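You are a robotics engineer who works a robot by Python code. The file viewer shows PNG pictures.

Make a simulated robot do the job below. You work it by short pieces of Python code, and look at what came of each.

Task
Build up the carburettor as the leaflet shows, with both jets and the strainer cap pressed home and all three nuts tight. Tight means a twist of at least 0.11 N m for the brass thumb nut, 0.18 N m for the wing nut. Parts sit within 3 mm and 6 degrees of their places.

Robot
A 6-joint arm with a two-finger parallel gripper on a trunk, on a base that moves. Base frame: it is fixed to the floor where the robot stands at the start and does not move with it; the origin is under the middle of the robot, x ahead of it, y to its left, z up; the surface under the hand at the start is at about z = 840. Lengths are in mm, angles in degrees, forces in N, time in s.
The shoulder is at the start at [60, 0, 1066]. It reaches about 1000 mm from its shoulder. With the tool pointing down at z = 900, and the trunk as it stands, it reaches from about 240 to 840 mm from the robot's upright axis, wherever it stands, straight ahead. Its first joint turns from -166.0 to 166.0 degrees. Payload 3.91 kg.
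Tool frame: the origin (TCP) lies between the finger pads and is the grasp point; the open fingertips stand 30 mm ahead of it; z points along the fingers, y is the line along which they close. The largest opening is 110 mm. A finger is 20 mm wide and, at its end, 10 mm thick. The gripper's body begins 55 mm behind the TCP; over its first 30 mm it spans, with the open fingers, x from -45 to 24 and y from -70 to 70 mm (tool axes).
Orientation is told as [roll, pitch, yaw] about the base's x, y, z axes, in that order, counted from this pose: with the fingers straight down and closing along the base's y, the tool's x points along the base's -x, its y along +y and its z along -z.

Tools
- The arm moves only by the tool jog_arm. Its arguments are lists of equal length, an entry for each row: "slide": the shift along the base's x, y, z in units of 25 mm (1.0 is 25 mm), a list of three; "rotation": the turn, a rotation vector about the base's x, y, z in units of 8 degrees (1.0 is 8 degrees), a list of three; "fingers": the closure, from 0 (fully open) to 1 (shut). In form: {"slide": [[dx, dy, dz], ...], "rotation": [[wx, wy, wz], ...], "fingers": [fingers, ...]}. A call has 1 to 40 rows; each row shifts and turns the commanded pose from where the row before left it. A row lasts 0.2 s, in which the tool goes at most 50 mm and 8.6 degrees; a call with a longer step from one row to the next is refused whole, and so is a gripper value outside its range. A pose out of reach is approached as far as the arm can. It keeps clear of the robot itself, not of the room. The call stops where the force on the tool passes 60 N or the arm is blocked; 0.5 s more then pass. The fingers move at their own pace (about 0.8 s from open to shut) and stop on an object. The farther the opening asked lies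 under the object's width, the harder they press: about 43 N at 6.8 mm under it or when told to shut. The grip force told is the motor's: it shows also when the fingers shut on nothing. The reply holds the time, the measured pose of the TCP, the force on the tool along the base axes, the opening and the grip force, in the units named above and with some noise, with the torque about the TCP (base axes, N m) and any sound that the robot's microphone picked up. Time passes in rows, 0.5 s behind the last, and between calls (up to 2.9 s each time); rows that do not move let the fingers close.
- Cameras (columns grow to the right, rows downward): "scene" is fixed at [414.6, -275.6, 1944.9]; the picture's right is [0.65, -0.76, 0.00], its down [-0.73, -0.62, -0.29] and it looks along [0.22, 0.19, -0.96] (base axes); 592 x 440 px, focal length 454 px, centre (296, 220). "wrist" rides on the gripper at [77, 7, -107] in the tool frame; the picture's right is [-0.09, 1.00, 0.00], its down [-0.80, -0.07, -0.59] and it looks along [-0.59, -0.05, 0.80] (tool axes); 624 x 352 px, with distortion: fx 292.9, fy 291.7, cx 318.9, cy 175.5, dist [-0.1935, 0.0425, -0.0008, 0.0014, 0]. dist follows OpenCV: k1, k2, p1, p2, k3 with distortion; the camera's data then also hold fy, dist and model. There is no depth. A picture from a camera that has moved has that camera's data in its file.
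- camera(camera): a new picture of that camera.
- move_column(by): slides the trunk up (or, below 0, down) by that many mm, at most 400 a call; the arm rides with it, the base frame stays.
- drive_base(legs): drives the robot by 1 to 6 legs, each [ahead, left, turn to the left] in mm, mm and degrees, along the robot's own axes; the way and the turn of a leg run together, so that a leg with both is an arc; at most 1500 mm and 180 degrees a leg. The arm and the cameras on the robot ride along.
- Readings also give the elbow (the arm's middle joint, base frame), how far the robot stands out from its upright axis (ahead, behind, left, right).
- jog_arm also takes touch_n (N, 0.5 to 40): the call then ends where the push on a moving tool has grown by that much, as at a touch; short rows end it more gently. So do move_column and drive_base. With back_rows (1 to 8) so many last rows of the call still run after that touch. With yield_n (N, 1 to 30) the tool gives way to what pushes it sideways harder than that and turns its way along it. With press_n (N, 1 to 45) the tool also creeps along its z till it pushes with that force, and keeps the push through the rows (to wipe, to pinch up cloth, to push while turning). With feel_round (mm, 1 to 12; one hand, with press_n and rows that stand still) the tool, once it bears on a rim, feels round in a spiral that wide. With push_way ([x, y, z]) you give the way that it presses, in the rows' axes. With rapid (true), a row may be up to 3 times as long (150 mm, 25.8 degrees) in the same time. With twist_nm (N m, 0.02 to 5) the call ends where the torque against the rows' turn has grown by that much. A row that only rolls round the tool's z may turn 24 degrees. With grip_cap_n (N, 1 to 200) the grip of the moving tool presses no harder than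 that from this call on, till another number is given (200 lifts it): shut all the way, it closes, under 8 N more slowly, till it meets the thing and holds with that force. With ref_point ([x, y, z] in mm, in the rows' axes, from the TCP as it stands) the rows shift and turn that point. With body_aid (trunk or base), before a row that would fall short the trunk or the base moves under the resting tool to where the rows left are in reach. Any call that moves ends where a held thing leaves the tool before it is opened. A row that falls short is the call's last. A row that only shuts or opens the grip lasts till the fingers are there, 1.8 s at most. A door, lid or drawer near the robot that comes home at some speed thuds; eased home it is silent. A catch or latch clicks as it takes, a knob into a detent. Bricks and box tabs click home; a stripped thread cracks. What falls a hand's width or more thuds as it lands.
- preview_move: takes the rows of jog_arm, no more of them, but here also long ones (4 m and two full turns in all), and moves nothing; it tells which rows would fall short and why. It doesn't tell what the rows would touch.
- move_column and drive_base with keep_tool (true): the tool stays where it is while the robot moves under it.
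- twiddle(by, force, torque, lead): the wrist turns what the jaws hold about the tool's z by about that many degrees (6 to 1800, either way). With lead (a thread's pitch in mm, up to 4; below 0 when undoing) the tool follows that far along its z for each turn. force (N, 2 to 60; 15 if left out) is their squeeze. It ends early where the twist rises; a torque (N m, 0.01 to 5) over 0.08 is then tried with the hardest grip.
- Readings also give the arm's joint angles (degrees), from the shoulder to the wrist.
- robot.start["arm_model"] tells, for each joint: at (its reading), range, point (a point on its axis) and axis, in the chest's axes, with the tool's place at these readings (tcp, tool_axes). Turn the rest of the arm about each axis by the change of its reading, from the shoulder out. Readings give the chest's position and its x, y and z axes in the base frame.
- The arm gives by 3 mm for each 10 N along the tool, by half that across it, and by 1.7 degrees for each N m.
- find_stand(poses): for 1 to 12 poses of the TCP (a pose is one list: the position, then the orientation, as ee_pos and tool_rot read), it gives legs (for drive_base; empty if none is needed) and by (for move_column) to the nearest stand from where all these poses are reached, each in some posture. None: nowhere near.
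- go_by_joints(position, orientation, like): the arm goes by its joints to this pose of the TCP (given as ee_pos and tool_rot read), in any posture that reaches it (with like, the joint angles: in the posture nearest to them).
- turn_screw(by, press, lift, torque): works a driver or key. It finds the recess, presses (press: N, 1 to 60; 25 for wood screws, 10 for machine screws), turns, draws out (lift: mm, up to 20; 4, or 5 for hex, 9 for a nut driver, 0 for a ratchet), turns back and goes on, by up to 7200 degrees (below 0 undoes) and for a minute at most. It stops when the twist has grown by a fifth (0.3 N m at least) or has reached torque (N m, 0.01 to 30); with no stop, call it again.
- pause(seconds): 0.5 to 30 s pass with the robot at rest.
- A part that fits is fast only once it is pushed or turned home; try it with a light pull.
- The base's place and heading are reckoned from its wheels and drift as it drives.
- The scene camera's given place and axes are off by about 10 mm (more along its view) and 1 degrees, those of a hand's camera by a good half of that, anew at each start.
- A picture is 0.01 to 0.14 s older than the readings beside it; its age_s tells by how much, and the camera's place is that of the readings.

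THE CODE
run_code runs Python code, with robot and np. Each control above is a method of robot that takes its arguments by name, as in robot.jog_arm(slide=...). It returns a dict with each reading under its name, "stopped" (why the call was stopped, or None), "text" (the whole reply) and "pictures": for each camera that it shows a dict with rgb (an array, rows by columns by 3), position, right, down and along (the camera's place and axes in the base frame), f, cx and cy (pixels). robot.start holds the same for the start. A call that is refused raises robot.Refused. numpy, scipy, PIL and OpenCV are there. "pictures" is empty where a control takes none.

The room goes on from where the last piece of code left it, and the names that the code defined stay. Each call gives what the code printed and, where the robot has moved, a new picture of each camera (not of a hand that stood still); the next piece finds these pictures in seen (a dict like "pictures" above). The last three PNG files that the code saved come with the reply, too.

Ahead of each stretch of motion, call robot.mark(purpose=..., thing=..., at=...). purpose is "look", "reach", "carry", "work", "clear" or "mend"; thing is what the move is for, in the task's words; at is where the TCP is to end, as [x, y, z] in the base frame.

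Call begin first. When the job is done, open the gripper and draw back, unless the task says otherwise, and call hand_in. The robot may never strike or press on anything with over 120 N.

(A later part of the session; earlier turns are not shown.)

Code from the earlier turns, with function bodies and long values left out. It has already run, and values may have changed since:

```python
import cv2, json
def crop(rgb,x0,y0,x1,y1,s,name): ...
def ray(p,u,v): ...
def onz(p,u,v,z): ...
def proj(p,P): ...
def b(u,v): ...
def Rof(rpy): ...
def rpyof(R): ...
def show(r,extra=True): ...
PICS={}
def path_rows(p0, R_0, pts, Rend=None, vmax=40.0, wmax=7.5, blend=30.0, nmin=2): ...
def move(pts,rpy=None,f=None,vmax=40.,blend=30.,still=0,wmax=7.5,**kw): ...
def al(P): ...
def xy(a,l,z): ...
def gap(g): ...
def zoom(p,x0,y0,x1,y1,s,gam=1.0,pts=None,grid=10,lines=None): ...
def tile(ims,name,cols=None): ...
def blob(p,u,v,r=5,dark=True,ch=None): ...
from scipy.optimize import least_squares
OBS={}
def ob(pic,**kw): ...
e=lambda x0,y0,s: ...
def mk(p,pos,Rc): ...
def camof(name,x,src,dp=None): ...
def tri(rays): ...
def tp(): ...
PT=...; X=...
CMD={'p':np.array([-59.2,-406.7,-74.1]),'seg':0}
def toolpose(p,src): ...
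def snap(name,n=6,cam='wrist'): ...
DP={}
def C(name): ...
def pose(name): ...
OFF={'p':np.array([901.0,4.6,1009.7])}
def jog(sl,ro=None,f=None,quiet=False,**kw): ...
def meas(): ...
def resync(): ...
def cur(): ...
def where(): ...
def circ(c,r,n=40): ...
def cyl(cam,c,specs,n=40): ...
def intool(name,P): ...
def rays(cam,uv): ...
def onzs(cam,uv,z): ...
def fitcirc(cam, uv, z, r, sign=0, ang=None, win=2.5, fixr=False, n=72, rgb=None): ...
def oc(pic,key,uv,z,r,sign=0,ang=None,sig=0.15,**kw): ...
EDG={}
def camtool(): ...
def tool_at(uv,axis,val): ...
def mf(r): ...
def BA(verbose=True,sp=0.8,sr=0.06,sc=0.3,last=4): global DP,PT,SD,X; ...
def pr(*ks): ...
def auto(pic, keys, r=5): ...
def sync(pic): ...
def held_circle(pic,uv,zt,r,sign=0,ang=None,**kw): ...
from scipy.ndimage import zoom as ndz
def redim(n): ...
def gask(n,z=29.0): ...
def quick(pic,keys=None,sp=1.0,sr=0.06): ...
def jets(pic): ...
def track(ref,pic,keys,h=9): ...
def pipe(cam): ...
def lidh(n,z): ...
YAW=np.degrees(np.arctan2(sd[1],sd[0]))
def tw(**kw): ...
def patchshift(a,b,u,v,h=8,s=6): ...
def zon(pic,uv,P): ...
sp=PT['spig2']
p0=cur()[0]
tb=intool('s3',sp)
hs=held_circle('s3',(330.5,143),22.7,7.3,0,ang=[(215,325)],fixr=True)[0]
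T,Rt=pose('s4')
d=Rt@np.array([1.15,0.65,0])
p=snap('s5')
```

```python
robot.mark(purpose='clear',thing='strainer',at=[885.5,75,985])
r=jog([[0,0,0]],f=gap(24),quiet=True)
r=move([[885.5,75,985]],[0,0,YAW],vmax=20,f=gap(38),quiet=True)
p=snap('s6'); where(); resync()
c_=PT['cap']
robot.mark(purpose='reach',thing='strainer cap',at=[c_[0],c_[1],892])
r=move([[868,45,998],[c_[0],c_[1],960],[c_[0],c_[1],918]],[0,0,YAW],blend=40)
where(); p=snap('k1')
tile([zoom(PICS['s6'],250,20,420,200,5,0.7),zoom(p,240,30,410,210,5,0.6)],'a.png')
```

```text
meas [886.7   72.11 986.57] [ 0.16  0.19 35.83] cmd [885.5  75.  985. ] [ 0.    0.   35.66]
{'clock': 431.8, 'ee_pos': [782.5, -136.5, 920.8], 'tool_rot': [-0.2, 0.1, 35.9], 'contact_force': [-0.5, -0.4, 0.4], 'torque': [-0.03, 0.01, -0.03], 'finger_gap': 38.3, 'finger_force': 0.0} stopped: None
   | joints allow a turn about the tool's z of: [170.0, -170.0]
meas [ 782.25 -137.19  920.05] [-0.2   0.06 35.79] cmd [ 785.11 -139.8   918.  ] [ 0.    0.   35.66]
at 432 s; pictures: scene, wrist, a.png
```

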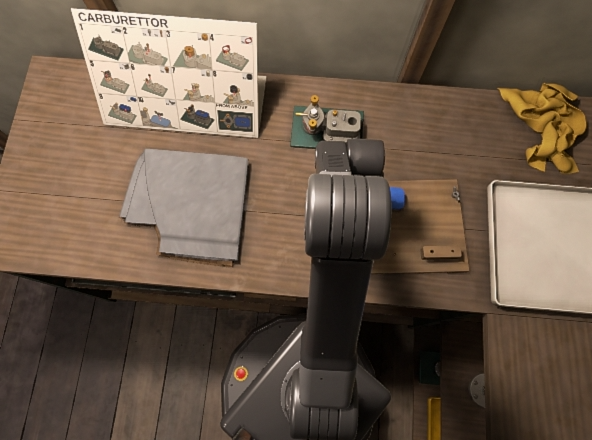

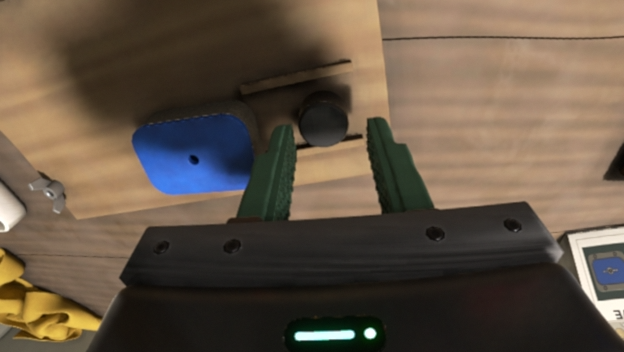

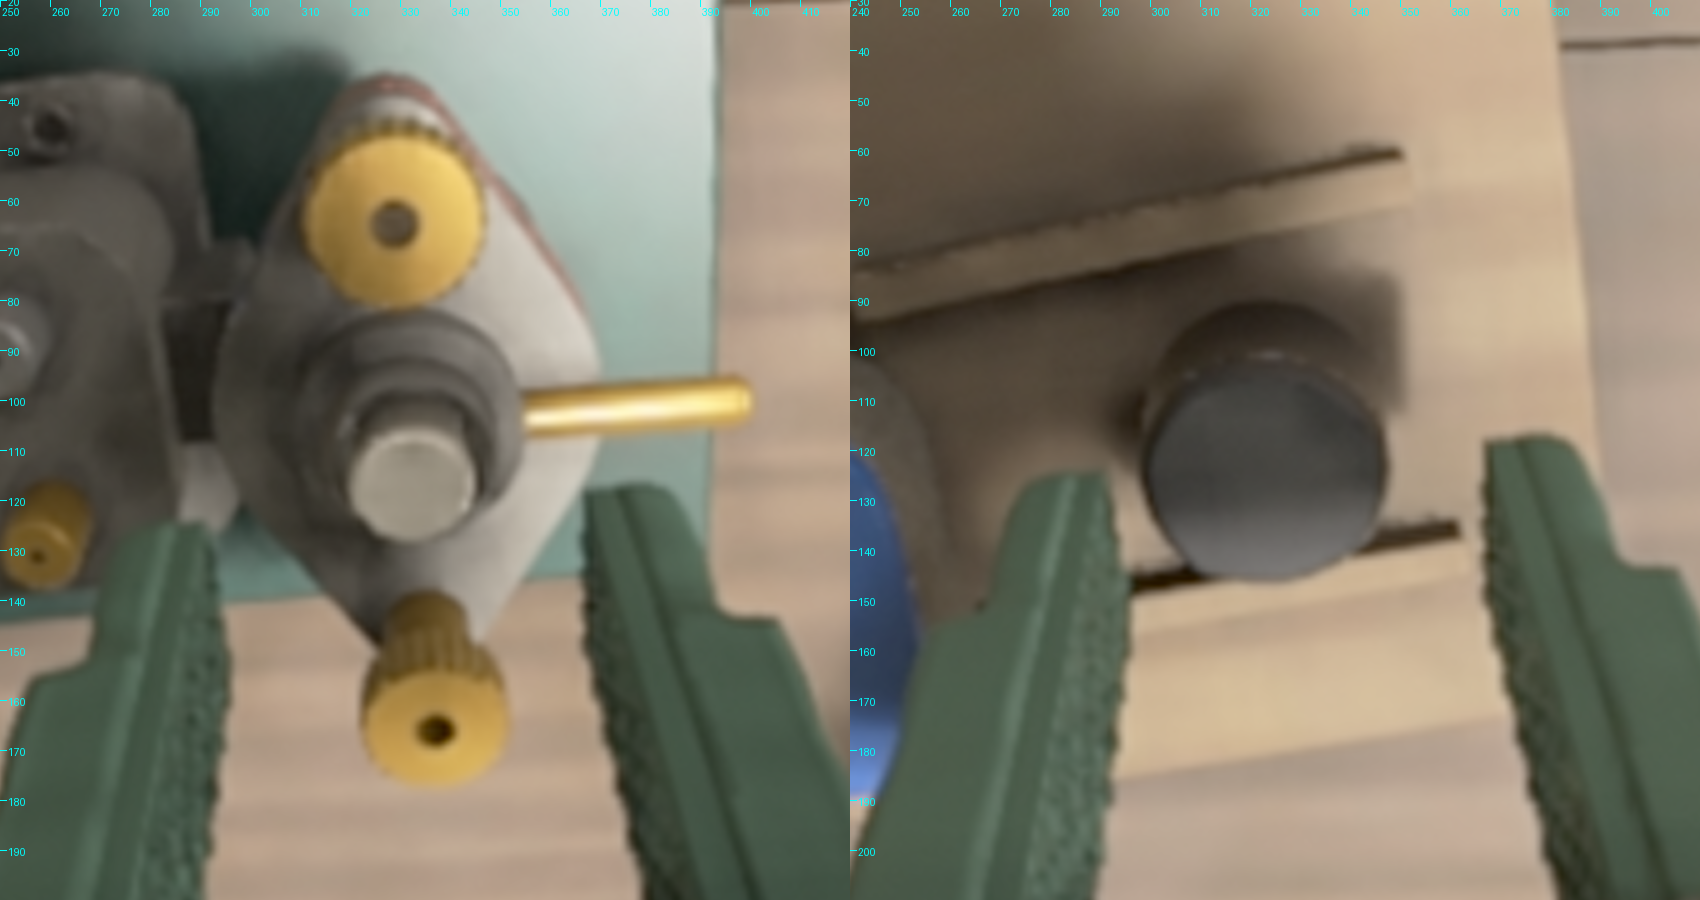

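```python
s6=PICS['s6']; k1=PICS['k1']
oc('s6','nutN',(328.8,64.6),935.1,2.7,1); oc('s6','nutF',(337,166),935.1,2.7,1); OBS[('s6','jetB2')]=blob(s6,257.5,131,4)
oc('s6','str2',(332.3,116.8),932,7.3,-1,ang=[(170,10)],sig=.3)
oc('k1','cap',(323,125),871.3,14.3,0,ang=[(190,350)],sig=.25); oc('k1','cover',(193.5,159),876.6,3.7,1); OBS[('k1','wing')]=blob(k1,48,191,4)
oc('tray1','cap',OBS[('tray1','cap')],871.3,13.5,-1,sig=.3)
BA(last=2,verbose=False); pr('cap','cover','wing','spig2')
print('strainer top',zon('s6',OBS[('s6','str2')],PT['spig2']))
print(intool('k1',PT['cap']))
zoom(k1,285,80,365,160,10,0.6,lines=cyl(C('k1'),PT['cap'],[(14.3,0),(14.3,-20.5)],60)).save('a.png')
```

```text
s6 nutN [328.93  64.84] r 2.71 [857.91  54.51 935.1 ]
s6 nutF [337.1  166.19] r 2.55 [913.23  94.56 935.1 ]
s6 str2 [332.37 116.81] r 7.67 [885.13  73.58 932.  ]
k1 cap [322.81 125.58] r 15.06 [ 786.66 -139.39  871.3 ]
k1 cover [193.23 159.56] r 3.51 [ 847.99 -202.12  876.6 ]
tray1 cap [473.95  63.81] r 13.79 [ 785.36 -139.38  871.3 ]
cost 243.2 mount [ 0.61 -4.27 -3.88  0.56  0.1   0.65] sd [0.29 0.21 0.39 0.06 0.08 0.06] scene [ 4.82 -1.14  4.84 -0.24  0.67  0.5  -0.48]
cap [ 785.33 -140.07  871.74] [0.32 0.52 0.73] [ 554.96 -573.02]
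cover [ 846.02 -202.44  877.02] [0.28 0.36 0.57] [ 567.7 -659.1]
wing [ 970.68 -325.57  862.57] [0.63 0.34 0.83] [ 596.77 -831.88]
spig2 [885.02  74.78 922.94] [0.22 0.21 0.48] [ 761.49 -457.09]
strainer top [885.21  74.51 930.01]
[-1.74 -4.12 47.45]
at 432 s; pictures: a.png
```

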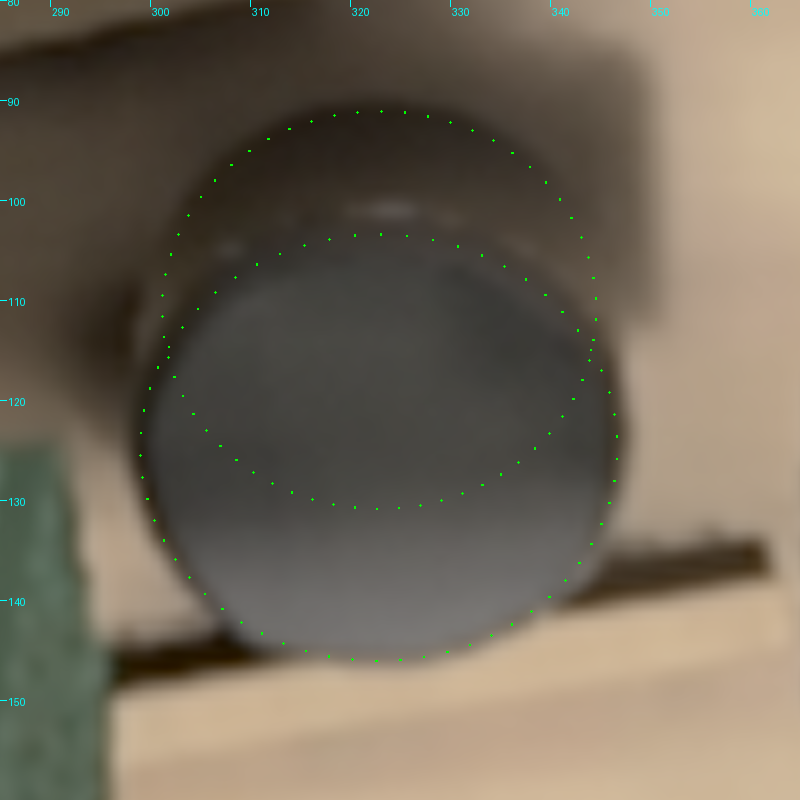

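```python
c_=PT['cap']
T,Rt=pose('k1'); OFF['p']=OFF['p']+0.75*(T-cur()[0]); CMD['R']=Rt
r=move([[c_[0],c_[1],908],[c_[0],c_[1],892.5]],[0,0,YAW],vmax=8,blend=4,quiet=True)
p=snap('k2'); oc('k2','cover',proj(C('k2'),PT['cover'])[0],877,3.6,1,win=4); oc('k2','cap',proj(C('k2'),c_)[0],871.7,14.7,0,ang=[(190,350)],sig=.3,win=4)
OBS[('k2','wing')]=blob(p,*proj(C('k2'),PT['wing'])[0],4)
quick('k2'); tc=intool('k2',c_); print(tc)
zoom(p,280,90,380,190,8,0.6,lines=EDG['k2']+cyl(C('k2'),c_,[(15,-1),(15,-20.5)],60)).save('a.png')
```

```text
k2 cover [183.08 185.  ] r 3.58 [ 846.29 -201.24  877.  ]
k2 cap [331.61 149.07] r 14.53 [ 785.99 -138.69  871.7 ]
quick k2 [-0.44 -1.22  0.06 -0.    0.    0.01] [ 784.5  -141.11  890.8 ] {'cover': [0.0, 0.15], 'cap': [-0.04, -0.47], 'wing': [-0.0, -0.25]}
[-1.12  0.39 19.07]
at 433 s; pictures: scene, wrist, a.png
```

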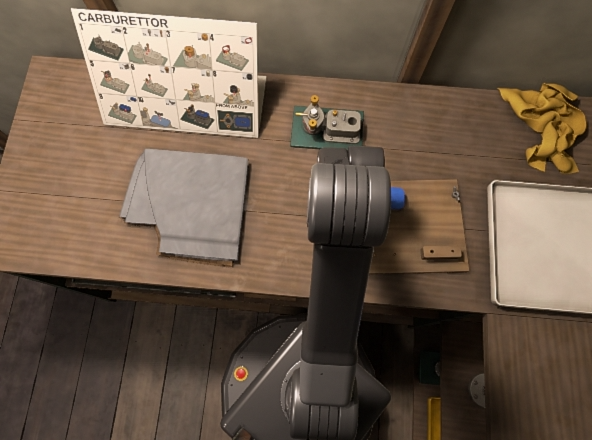

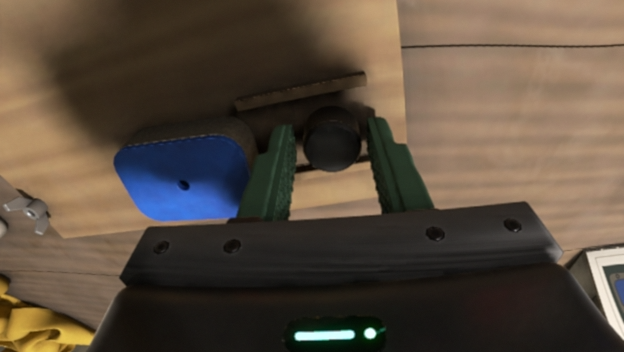

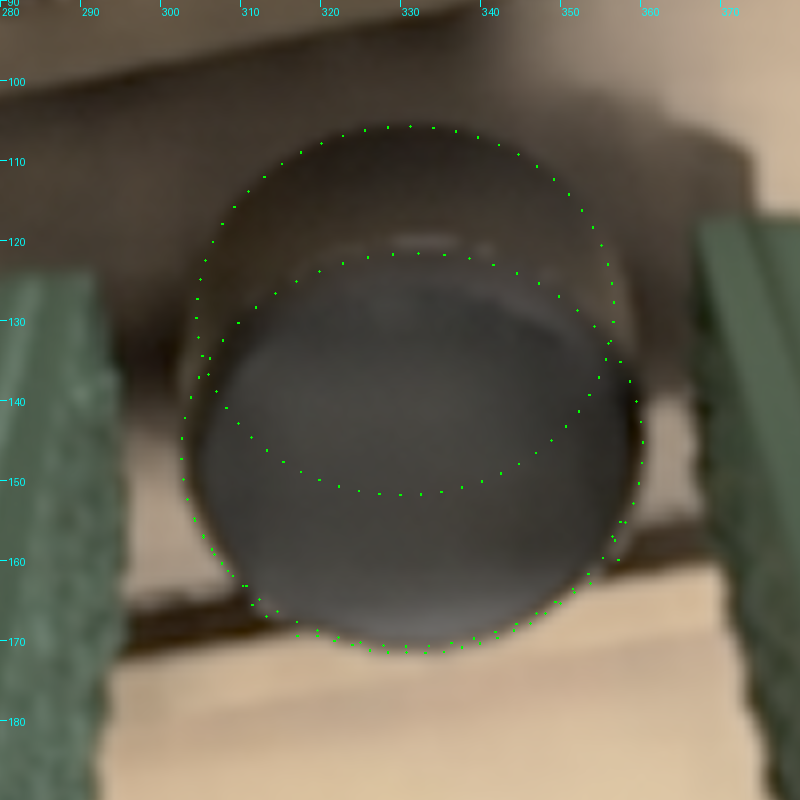

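```python
T,Rt=pose('k2'); OFF['p']=OFF['p']+0.7*(T-cur()[0])
d=Rt@np.array([-0.8,0.3,0])
r=jog([d,[0,0,0]],f=[gap(38),1],grip_cap_n=200)
p=snap('k3'); p['contact']=True; oc('k3','cover',proj(C('k3'),PT['cover'])[0],877,3.6,1,win=4); OBS[('k3','wing')]=blob(p,*proj(C('k3'),PT['wing'])[0],4); quick('k3'); tc=intool('k3',c_); print(tc)
sp=PT['spig2']
robot.mark(purpose='carry',thing='strainer cap',at=[sp[0],sp[1],954])
p0=cur()[0]
r=move([p0+[0,0,85],[sp[0]-15,sp[1]-35,1000],[sp[0],sp[1],998],[sp[0],sp[1],976]],[0,0,YAW],blend=30)
where(); p=snap('k4'); jets('k4'); oc('k4','nutN',proj(C('k4'),PT['nutN'])[0],935.1,2.7,1,win=4); oc('k4','nutF',proj(C('k4'),PT['nutF'])[0],935.1,2.7,1,win=4); quick('k4'); tb=intool('k4',sp); print(tb)
zoom(p,260,50,400,200,7,0.55,lines=cyl(C('k4'),sp,[(11,0)])+cyl(camtool(),[tc[0],0,tc[2]],[(15,1),(15,20.5)],60)).save('a.png')
```

```text
{'clock': 434.3, 'ee_pos': [786.3, -138.8, 891.6], 'tool_rot': [-0.1, -0.5, 35.8], 'contact_force': [-0.2, 0.2, -0.4], 'torque': [0.0, -0.02, 0.02], 'finger_gap': 30.0, 'finger_force': 42.5} stopped: None
   | joints allow a turn about the tool's z of: [170.0, -170.0]
k3 cover [181.83 183.17] r 3.61 [ 846.3 -201.5  877. ]
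quick k3 [-0.29 -0.91  0.06  0.01  0.01 -0.03] [ 785.19 -140.    891.28] {'cover': [0.0, 0.02], 'wing': [-0.06, -0.2]}
[ 0.07 -0.12 19.54]
{'clock': 437.0, 'ee_pos': [885.4, 76.8, 976.2], 'tool_rot': [-0.1, -0.5, 35.8], 'contact_force': [-0.3, 0.1, 0.8], 'torque': [0.02, -0.03, -0.01], 'finger_gap': 30.0, 'finger_force': 43.2} stopped: None
   | joints allow a turn about the tool's z of: [160.0, -180.0]
meas [885.39  75.95 974.52] [-0.13 -0.45 35.82] cmd [885.02  74.78 976.  ] [ 0.    0.   35.66]
k4 nutN [325.38  68.61] r 2.17 [856.97  55.93 935.1 ]
k4 nutF [333.62 174.48] r 2.63 [912.48  95.3  935.1 ]
quick k4 [ 0.02 -0.73  0.25  0.03  0.    0.11] [885.41  75.22 974.77] {'jetS2': [0.38, -0.02], 'jetB2': [0.2, -0.06], 'nutN': [-0.63, -0.07], 'nutF': [0.29, 0.11]}
[ 1.   -0.03 51.82]
at 437 s; pictures: scene, wrist, a.png
```

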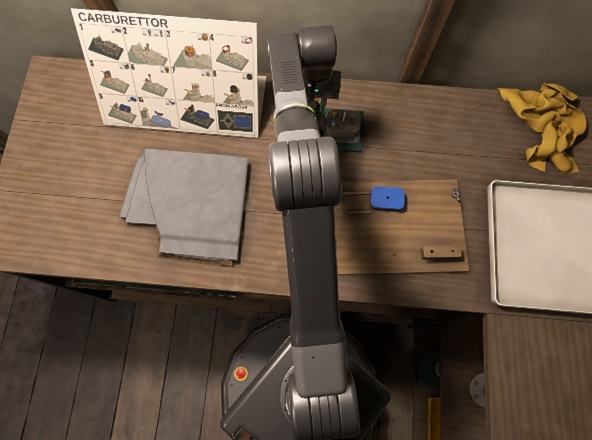

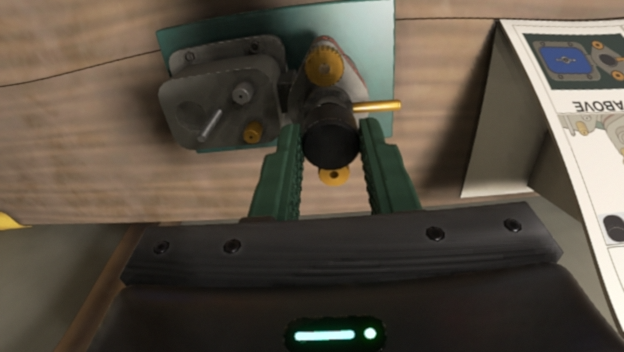

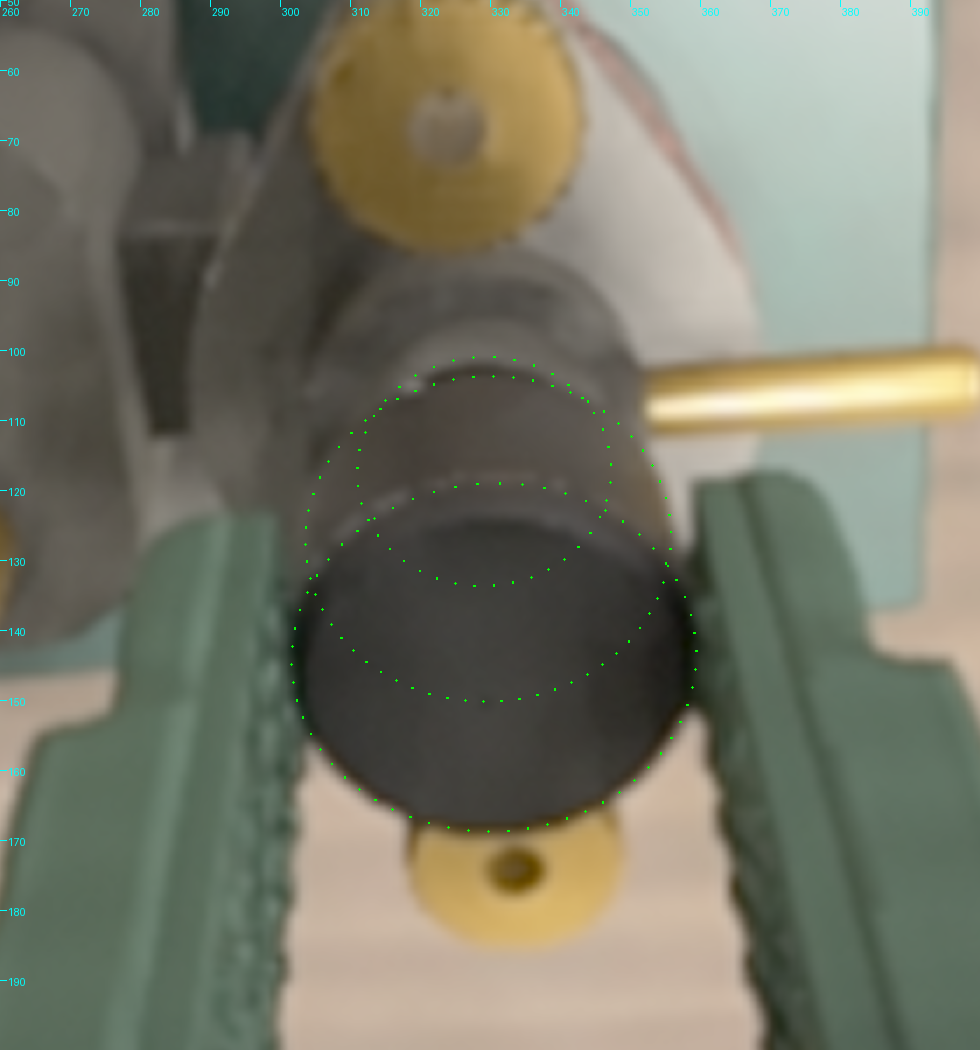

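```python
T,Rt=pose('k4'); sync('k4'); d=Rt@np.array([tb[0]-tc[0],tb[1],0])*0.85; d[2]=0
r=jog([d+[0,0,-2],[0,0,-3],[0,0,-3],[0,0,-1.8]],quiet=True)
p=snap('k5'); jets('k5'); oc('k5','nutF',proj(C('k5'),PT['nutF'])[0],935.1,2.7,1,win=4); oc('k5','nutN',proj(C('k5'),PT['nutN'])[0],935.1,9.6,-1,win=3,ang=[(200,340)],sig=2); del OBS[('k5','nutN')]; quick('k5'); tb=intool('k5',sp); print(tb)
T,Rt=pose('k5'); d=Rt@np.array([tb[0]-tc[0],tb[1],0])*0.7; d[2]=0
if np.linalg.norm(d)<0.25: d*=0
robot.mark(purpose='work',thing='strainer cap',at=[sp[0],sp[1],954])
r=jog([d+[0,0,-0.5]]+[[0,0,-1.1]]*15,touch_n=5)
where(); p=snap('k6'); p['contact']=True; jets('k6'); quick('k6'); print(intool('k6',sp))
zoom(p,260,50,400,200,7,0.55).save('a.png')
```

```text
k5 nutF [334.34 181.59] r 2.61 [912.86  94.45 935.1 ]
k5 nutN [321.92  73.18] r 8.05 [859.09  53.96 935.1 ]
quick k5 [-0.56  0.27  0.48 -0.   -0.    0.  ] [886.39  75.9  966.02] {'jetS2': [-0.05, 0.02], 'jetB2': [-0.07, -0.01], 'nutF': [0.03, -0.0]}
[ 2.09 -0.03 43.06]
{'clock': 441.0, 'ee_pos': [885.2, 74.5, 958.6], 'tool_rot': [-0.1, -0.2, 35.8], 'contact_force': [-0.9, -1.1, 0.7], 'torque': [-0.03, 0.0, 0.01], 'finger_gap': 30.0, 'finger_force': 43.3} stopped: stopped in row 12: the force on the tool changed by as much as was asked; the commanded pose now lies on the row's line, as far along as the tool got
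   | joints allow a turn about the tool's z of: [160.0, -180.0]
   | stopped in row 12: the force on the tool changed by as much as was asked; the commanded pose now lies on the row's line, as far along as the tool got
meas [885.25  74.26 957.7 ] [-0.13 -0.24 35.84] cmd [885.25  74.26 957.7 ] [-0.13 -0.24 35.84]
quick k6 [-0.33  0.35 -0.6   0.    0.   -0.  ] [884.92  74.61 957.1 ] {'jetS2': [0.12, 0.08], 'jetB2': [-0.09, -0.11]}
[-0.03  0.16 34.16]
at 441 s; pictures: scene, wrist, a.png
```

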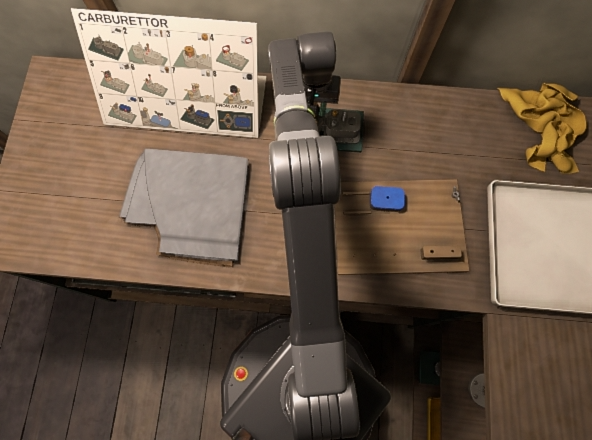

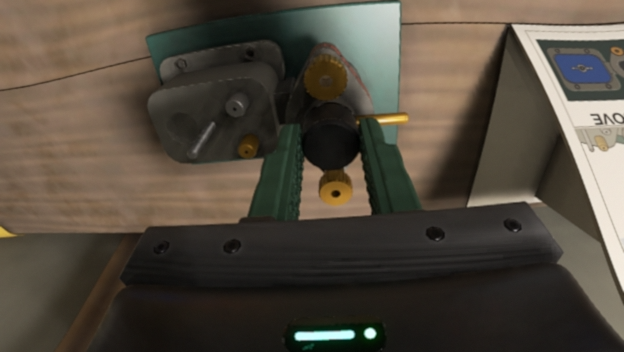

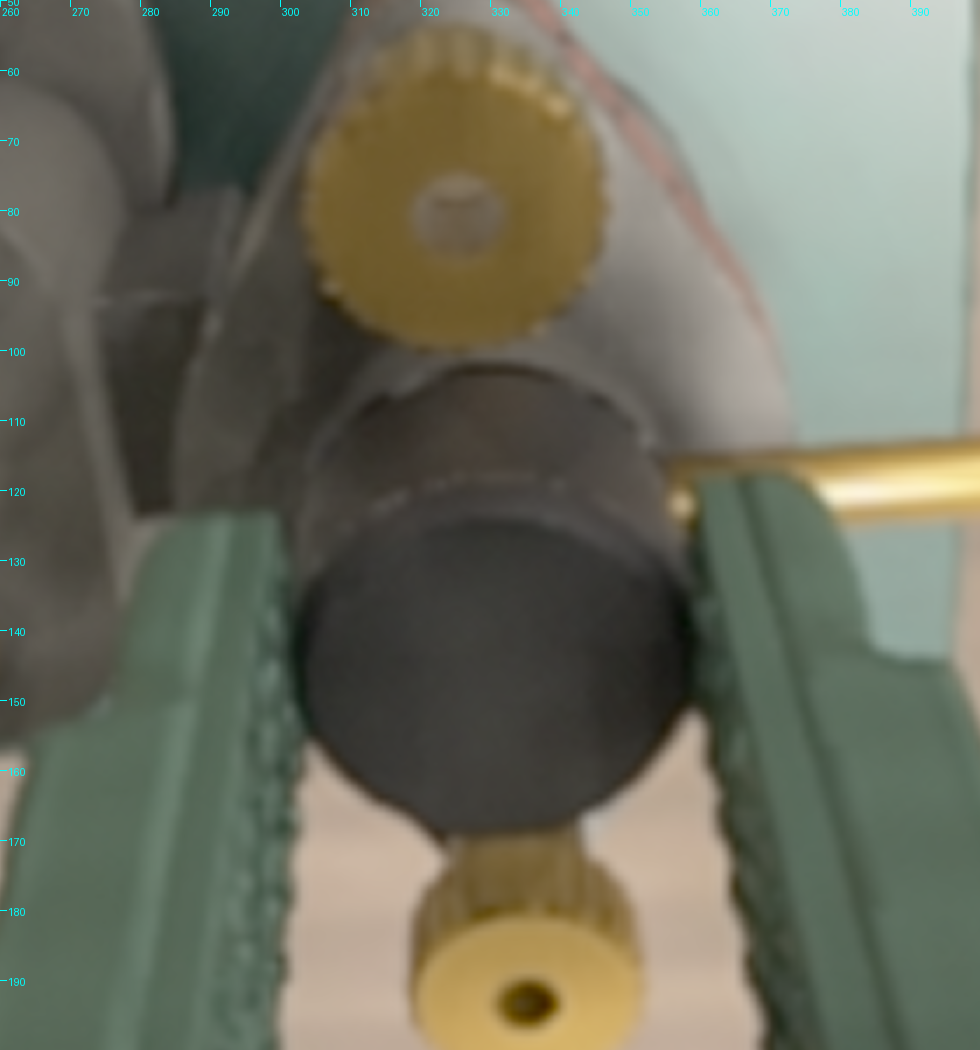

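```python
r=jog(np.zeros((8,3)),press_n=22)
where(); p=snap('k7'); p['contact']=True; jets('k7'); quick('k7'); print(intool('k7',sp))
zoom(p,260,50,400,200,7,0.55).save('a.png')
```

```text
{'clock': 442.8, 'ee_pos': [884.1, 74.5, 956.4], 'tool_rot': [-0.2, -0.6, 35.9], 'contact_force': [-2.1, -2.5, 22.2], 'torque': [-0.1, 0.14, -0.01], 'finger_gap': 30.0, 'finger_force': 43.0} stopped: None
   | mean force: [-1.92, -2.22, 18.19]
   | joints allow a turn about the tool's z of: [160.0, -180.0]
   | heard: snap
meas [884.06  73.95 955.62] [-0.22 -0.56 35.83] cmd [884.06  73.95 955.62] [-0.22 -0.56 35.83]
quick k7 [0.29 0.42 0.12 0.   0.   0.  ] [884.35  74.37 955.74] {'jetS2': [-0.08, 0.05], 'jetB2': [0.1, -0.03]}
[-0.46  0.07 32.8 ]
at 443 s; pictures: scene, wrist, a.png
```

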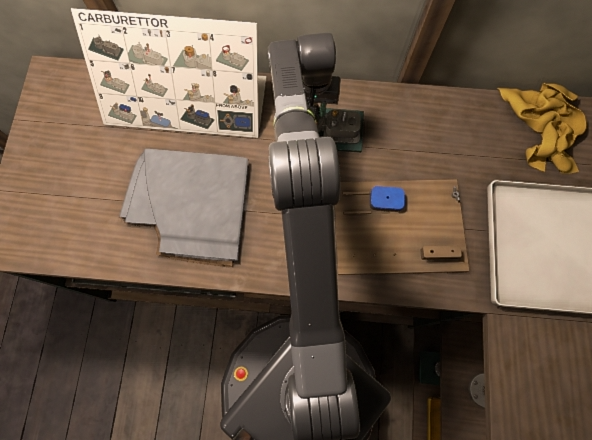

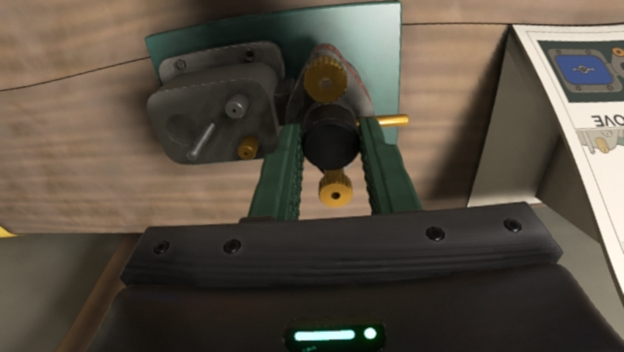

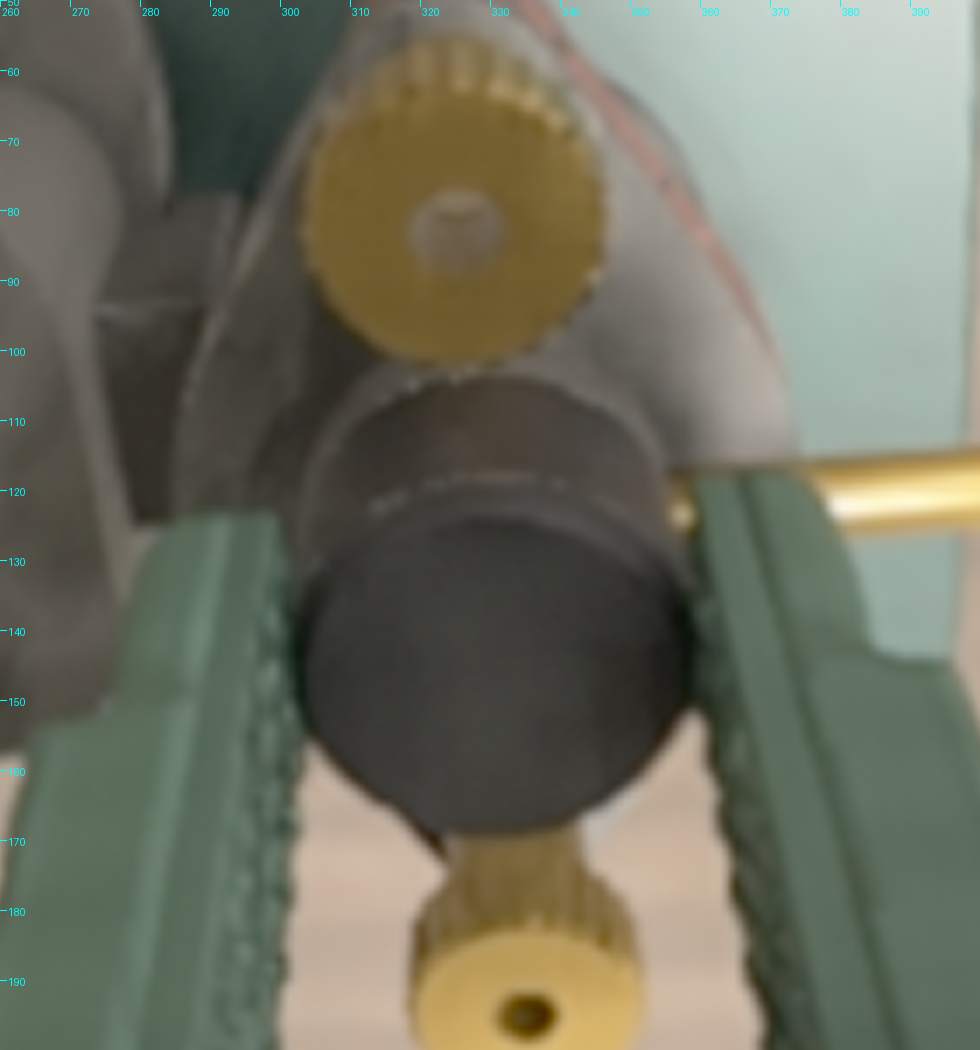

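```python
r=jog([[0,0,3],[0,0,3],[0,0,2.3],[0,0,0],[0,0,0],[0,0,0]])
for i in range(4):
    if mf(r)[2]<-1.8: break
    fz=mf(r)[2]
    dz=float(np.clip(fz/2.6+0.4,0.5,3)) if fz>1.5 else 0.7
    r=jog([[0,0,dz],[0,0,0],[0,0,0],[0,0,0]])
where()
```

```text
{'clock': 444.1, 'ee_pos': [884.2, 74.6, 956.4], 'tool_rot': [-0.1, -0.4, 35.8], 'contact_force': [-0.8, -1.6, 5.9], 'torque': [-0.03, 0.04, -0.02], 'finger_gap': 30.0, 'finger_force': 43.1} stopped: None
   | mean force: [-1.88, -2.22, 6.34]
   | joints allow a turn about the tool's z of: [160.0, -180.0]
{'clock': 445.0, 'ee_pos': [884.2, 74.5, 956.4], 'tool_rot': [0.0, -0.5, 35.8], 'contact_force': [2.4, 1.0, 0.6], 'torque': [0.04, -0.05, -0.01], 'finger_gap': 30.0, 'finger_force': 42.9} stopped: None
   | mean force: [0.9, 0.01, 0.04]
   | joints allow a turn about the tool's z of: [160.0, -180.0]
{'clock': 445.9, 'ee_pos': [884.3, 74.5, 956.4], 'tool_rot': [0.0, -0.4, 35.8], 'contact_force': [-2.4, 1.2, -2.1], 'torque': [0.03, -0.03, -0.02], 'finger_gap': 30.0, 'finger_force': 43.3} stopped: None
   | mean force: [-1.79, 1.22, -2.52]
   | joints allow a turn about the tool's z of: [160.0, -180.0]
meas [884.63  74.55 955.35] [-0.03 -0.38 35.81] cmd [884.06  73.95 967.45] [-0.22 -0.56 35.83]
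at 446 s; pictures: scene, wrist
```

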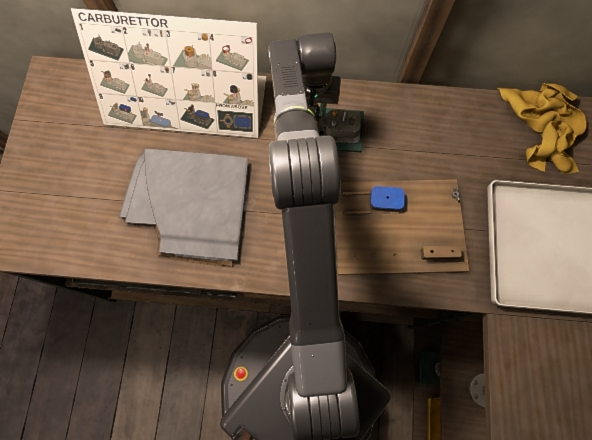

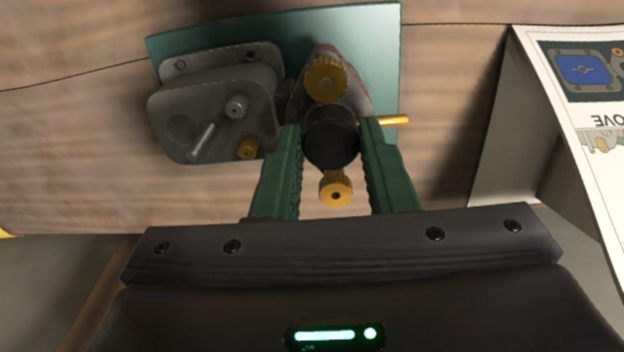

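```python
def blue_outline(n,z):
    a=PICS[n]['rgb']; s=(a[...,2]-0.5*(a[...,0]+a[...,1]))/(a[...,2]+15)
    cam=camof(n,X,'avg',DP.get(n)); u0=proj(cam,PT['cover'])[0]
    bl=a[...,2]; ref=np.median(bl[int(u0[1])-12:int(u0[1])+12,int(u0[0])-14:int(u0[0])+14])
    big=ndz(s,3,order=1,grid_mode=True,mode='nearest'); bb=ndz(bl,3,order=1,grid_mode=True,mode='nearest')
    m=((big>0.12)&(bb>0.5*ref)).astype(np.uint8); cs,_=cv2.findContours(m,cv2.RETR_EXTERNAL,cv2.CHAIN_APPROX_NONE)
    cn=[c for c in cs if cv2.pointPolygonTest(c,(float(u0[0]*3),float(u0[1]*3)),False)>0][0][:,0]
    Q=onzs(cam,(cn+.5)/3-.5,z)[:,:2]
    def f(x):
        c_,s_=np.cos(np.radians(x[2])),np.sin(np.radians(x[2])); q=np.abs((Q-x[:2])@np.array([[c_,-s_],[s_,c_]]))-(x[3:5]-x[5])
        return np.linalg.norm(np.maximum(q,0),axis=1)+np.minimum(q.max(1),0)-x[5]
    s_=least_squares(f,[846,-202,36,28,42,13],loss='cauchy',f_scale=0.4); print(n,s_.x,np.median(np.abs(s_.fun))); return s_.x
for n in('tray1','g1','g2','l1','s2'): blue_outline(n,877)
print(PT['cover'],PT['studW'],al(PT['studW']))
# body top edges
cam=C('body1'); c=e(200,0,5)
print([al(onz(cam,*c(*uv),896.7))[:2] for uv in [(322,600),(838,580),(600,437),(600,755)]])
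print('body yaw',np.degrees(np.arctan2(*(PT['jetB2']-PT['jetS2'])[1::-1])),np.degrees(np.arctan2(*(PT['nutF']-PT['nutN'])[1::-1])),np.degrees(np.arctan2(*(PT['spig2']-PT['studW'])[1::-1]))-90)
```

```text
tray1 [ 846.1  -202.92   36.83   27.91   40.73   14.98] 0.12418424059405986
g1 [ 846.17 -202.54   36.47   28.12   40.93   14.9 ] 0.08199964451936292
g2 [ 846.14 -202.46   36.43   28.15   40.9    14.84] 0.07500386083345578
l1 [ 846.08 -202.53   36.32   28.17   40.99   14.8 ] 0.08465207658288065
s2 [ 846.12 -202.43   36.62   27.65   40.86   14.  ] 0.0739914219544957
[ 846.02 -202.44  877.02] [931.51  10.73 932.71] [ 761.73 -536.23  932.71]
[array([ 756.16, -579.05]), array([ 760.52, -493.17]), array([ 732.6 , -530.07]), array([ 791.03, -535.55])]
body yaw 35.937741750311886 35.8684220252139 35.97643389684842
at 446 s; pictures: none, as the robot has not moved
```

```python
resync(); OFF['p']=OFF['p']+[0,0,1]
robot.mark(purpose='clear',thing='strainer cap',at=[884.6,74.5,985])
r=jog([[0,0,0]],f=gap(40),quiet=True)
r=move([[884.6,74.5,985]],[0,0,YAW],vmax=20,quiet=True)
p=snap('k8'); where(); T,Rt=meas(); OFF['p']=OFF['p']+0.6*(T-cur()[0]); CMD['R']=Rt
v_=PT['cover']
robot.mark(purpose='reach',thing='cover',at=[v_[0],v_[1],898])
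r=move([[878,45,998],[v_[0],v_[1],965],[v_[0],v_[1],922]],[0,0,36.5],f=gap(94),blend=40)
where(); p=snap('v1')
oc('v1','cover',proj(C('v1'),v_)[0],877,3.6,1,win=4); OBS[('v1','wing')]=blob(p,*proj(C('v1'),PT['wing'])[0],4); quick('v1'); print(intool('v1',v_))
tile([zoom(PICS['k8'],250,20,420,200,5,0.7),zoom(p,220,30,440,210,5,0.7)],'a.png')
```

```text
meas [884.85  73.65 984.47] [-0.13 -0.14 35.3 ] cmd [884.6  74.5 985. ] [ 0.    0.   35.66]
{'clock': 450.4, 'ee_pos': [847.1, -202.3, 925.6], 'tool_rot': [0.1, 0.1, 36.9], 'contact_force': [0.3, 1.2, -0.4], 'torque': [-0.03, 0.02, 0.05], 'finger_gap': 94.0, 'finger_force': 0.1} stopped: None
   | joints allow a turn about the tool's z of: [180.0, -160.0]
meas [ 846.79 -202.69  924.03] [ 0.06  0.1  36.84] cmd [ 846.02 -202.44  922.  ] [ 0.   0.  36.5]
v1 cover [330.87 123.37] r 3.65 [ 846.58 -201.81  877.  ]
quick v1 [-0.57 -0.65  0.04  0.    0.01 -0.03] [ 846.22 -203.34  924.07] {'cover': [0.01, 0.02], 'wing': [-0.08, -0.17]}
[-0.47  0.79 47.05]
at 450 s; pictures: scene, wrist
```

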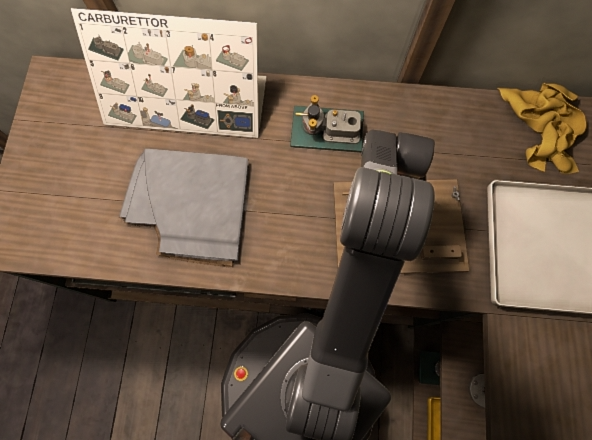

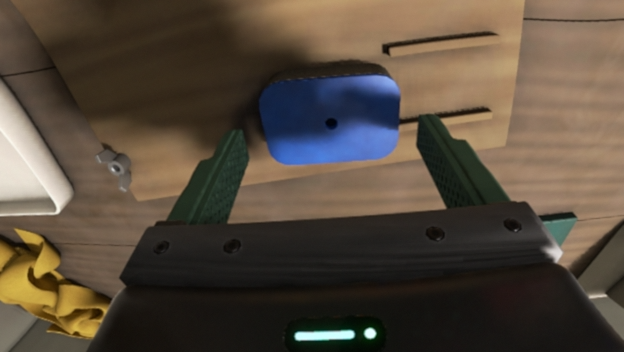

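```python
T,Rt=pose('v1'); OFF['p']=OFF['p']+0.7*(T-cur()[0]); CMD['R']=Rt
r=move([[v_[0],v_[1],898.3]],[0,0,36.5],vmax=9,quiet=True)
r=jog([[0,0,0]],f=1,grip_cap_n=20)
p=snap('v2'); p['contact']=True; oc('v2','cover',proj(C('v2'),v_)[0],877,3.6,1,win=4); OBS[('v2','wing')]=blob(p,*proj(C('v2'),PT['wing'])[0],4); quick('v2'); tv=intool('v2',v_); print(tv); del OBS[('v2','cover')]
sw=PT['studW']
robot.mark(purpose='carry',thing='cover',at=[sw[0],sw[1],944])
p0=cur()[0]
r=move([p0+[0,0,85],[sw[0]-12,sw[1]-30,1004],[sw[0],sw[1],1002],[sw[0],sw[1],984]],[0,0,35.9],blend=30)
where(); p=snap('v3')
hv=held_circle('v3',(330.5,145),tv[2],3.6,1,win=4)[0]
zoom(p,200,0,560,220,4.5,0.7,pts=proj(C('v3'),[PT[k] for k in('nutN','nutF','boltR','boltL','plateBR','plateBL','jetS2')])).save('a.png')
```

```text
{'clock': 453.0, 'ee_pos': [845.8, -201.4, 900.0], 'tool_rot': [0.1, 0.2, 36.3], 'contact_force': [-1.5, 0.0, 2.4], 'torque': [0.01, -0.06, -0.02], 'finger_gap': 81.8, 'finger_force': 16.2} stopped: None
   | mean force: [-0.02, 0.25, 0.46]
   | joints allow a turn about the tool's z of: [180.0, -160.0]
v2 cover [330.37 142.61] r 3.13 [ 844.98 -202.43  877.  ]
quick v2 [ 1.06 -0.02 -0.09  0.03  0.04 -0.09] [ 846.62 -202.04  899.19] {'cover': [0.0, 0.11], 'wing': [-0.07, -1.08]}
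[ 0.65 -0.02 22.17]
{'clock': 455.6, 'ee_pos': [931.9, 15.4, 984.4], 'tool_rot': [-0.1, -0.1, 35.8], 'contact_force': [0.1, -0.6, -0.3], 'torque': [0.0, -0.01, 0.03], 'finger_gap': 81.5, 'finger_force': 21.5} stopped: None
   | joints allow a turn about the tool's z of: [160.0, -170.0]
meas [931.66  14.86 983.06] [-0.07 -0.09 35.72] cmd [931.51  10.73 984.  ] [ 0.   0.  35.9]
held v3 [-0.38  0.54 22.17] r 3.4
at 456 s; pictures: scene, wrist, a.png
```

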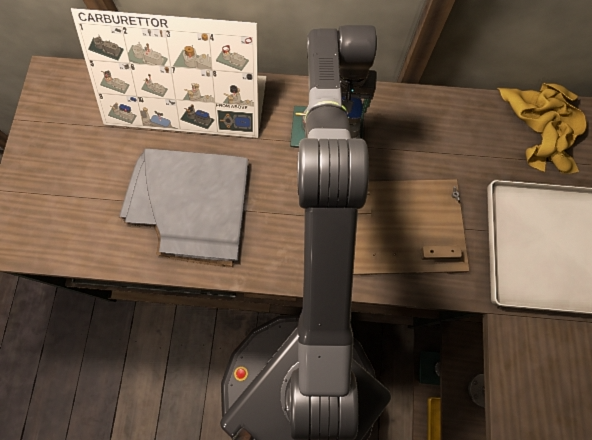

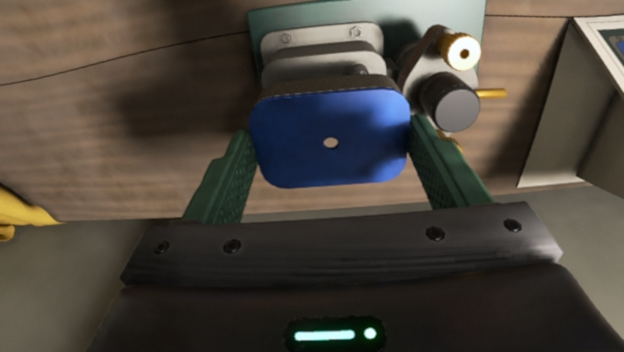

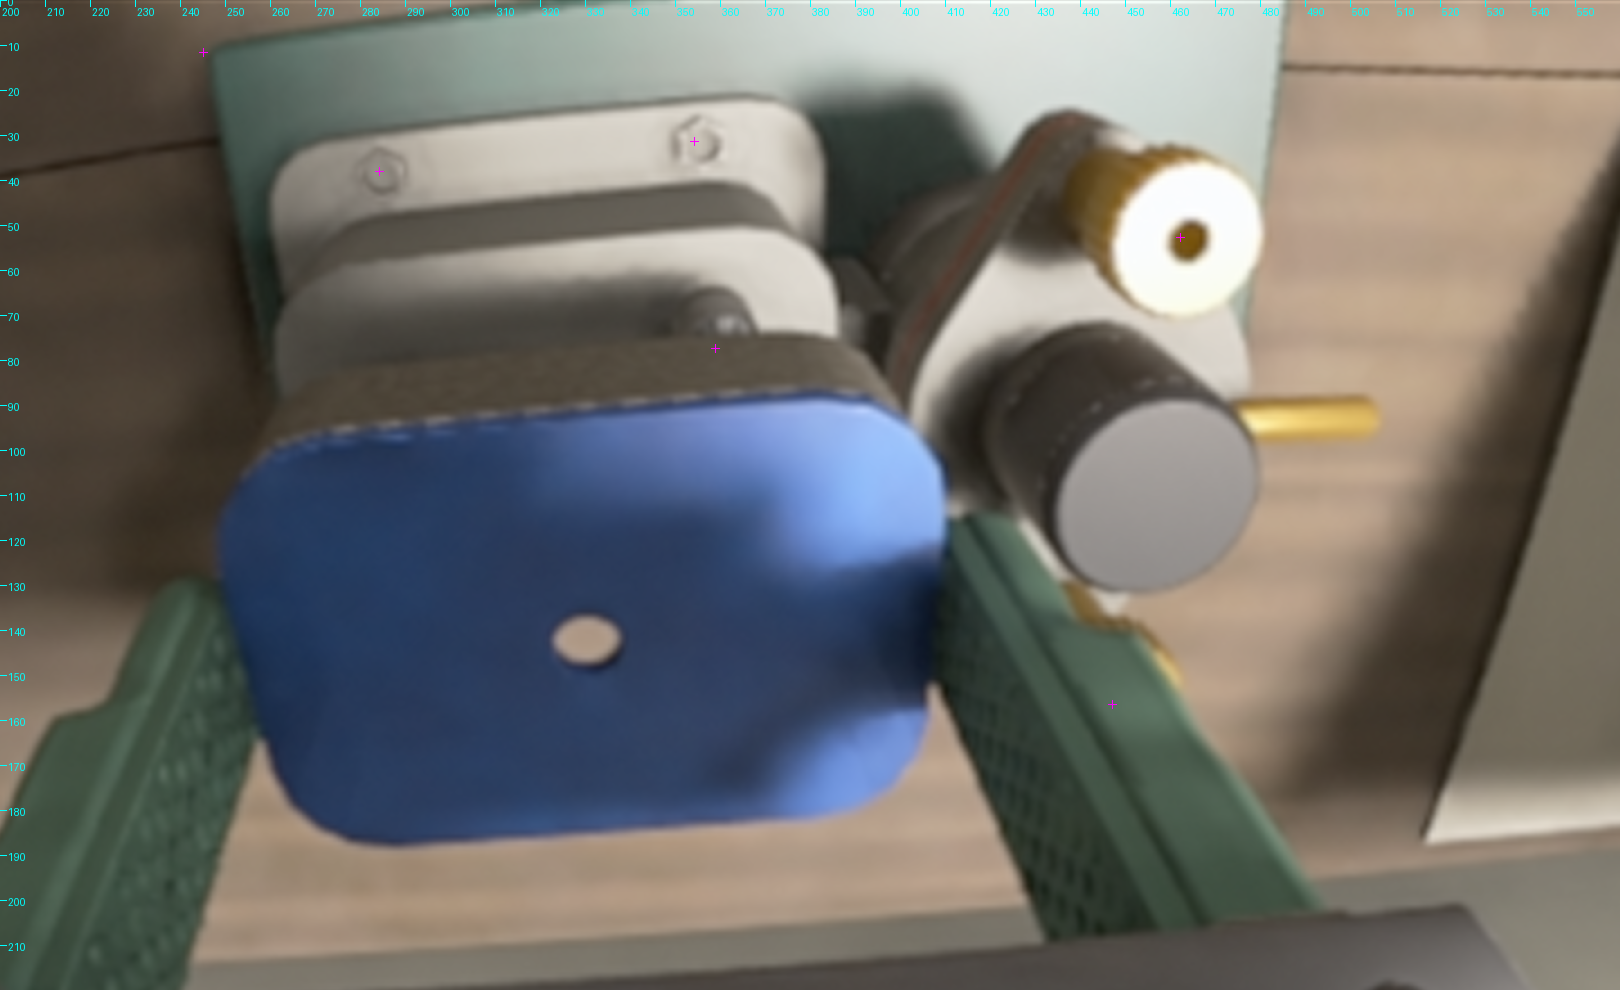

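```python
v3=PICS['v3']
oc('v3','nutN',(464.2,53.3),935.1,2.6,1); ob('v3',boltR=(284.7,38),boltL=(355.2,31.5))
quick('v3'); tb=intool('v3',sw); print(tb)
u,rr,cc,_=fitcirc(C('v3'),(456.5,110),936,13.5,-1,ang=[(60,240)]); print('cap top',cc,rr,zon('v3',u,PT['spig2']))
hv=np.array([0.65,0,22.2])
T,Rt=pose('v3'); e_=T-cur()[0]; print('err',e_); OFF['p']=OFF['p']+0.8*e_; CMD['R']=Rt
tg=sw-Rof([0,0,35.9])@np.array([hv[0],hv[1],0])
r=move([[tg[0],tg[1],976],[tg[0],tg[1],961]],[0,0,35.9],vmax=6,blend=4,touch_n=4)
p=snap('v4'); oc('v4','nutN',proj(C('v4'),PT['nutN'])[0],935.1,2.6,1,win=4); track('v3','v4',['boltL','boltR']); quick('v4'); tb=intool('v4',sw); print(tb)
tile([zoom(p,200,0,560,220,3,0.7),zoom(p,310,120,350,160,14,0.6,pts=proj(C('v4'),sw))],'a.png')
```

```text
v3 nutN [464.16  53.49] r 2.56 [856.9   55.98 935.1 ]
quick v3 [ 0.27 -0.46 -1.07  0.   -0.01  0.02] [931.93  14.4  981.99] {'nutN': [-0.02, -0.03], 'boltR': [0.24, 0.27], 'boltL': [-0.06, 0.2]}
[ 2.58 -2.67 49.27]
cap top [884.89  75.12 936.  ] 13.833209087629466 [884.84  74.81 936.47]
err [ 0.42  3.67 -2.01]
{'clock': 457.2, 'ee_pos': [932.5, 9.7, 961.2], 'tool_rot': [-0.1, 0.0, 35.8], 'contact_force': [-0.3, -0.3, -1.2], 'torque': [0.0, 0.01, -0.01], 'finger_gap': 81.5, 'finger_force': 21.4} stopped: None
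   | joints allow a turn about the tool's z of: [160.0, -170.0]
v4 nutN [488.64  69.45] r 2.6 [857.55  55.05 935.1 ]
boltL 0.83 [-0.17 -0.17]
boltR 0.91 [-0.67 -0.5 ]
quick v4 [-0.31  0.2  -0.42  0.01 -0.03  0.03] [932.29  10.14 959.82] {'nutN': [0.01, -0.07], 'boltL': [-0.19, 0.46], 'boltR': [0.18, 0.78]}
[ 0.3   0.98 27.1 ]
at 457 s; pictures: scene, wrist
```

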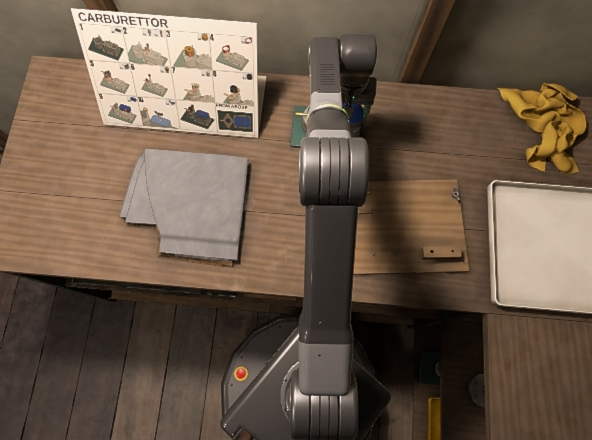

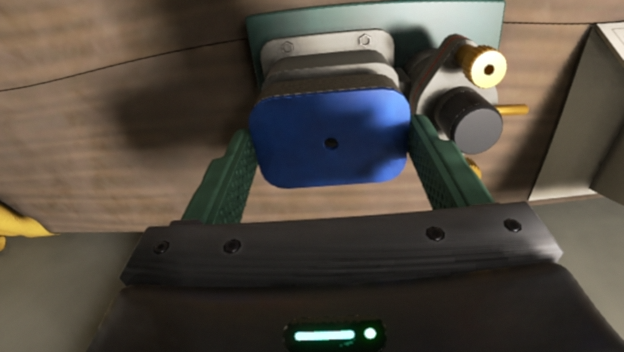

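```python
p=PICS['v4']
zoom(np.clip(p['rgb']*3,0,255),310,120,350,160,16,0.8,pts=proj(C('v4'),sw),lines=cyl(camtool(),hv,[(3.6,0)])).save('a.png')
```

```text
at 457 s; pictures: a.png
```

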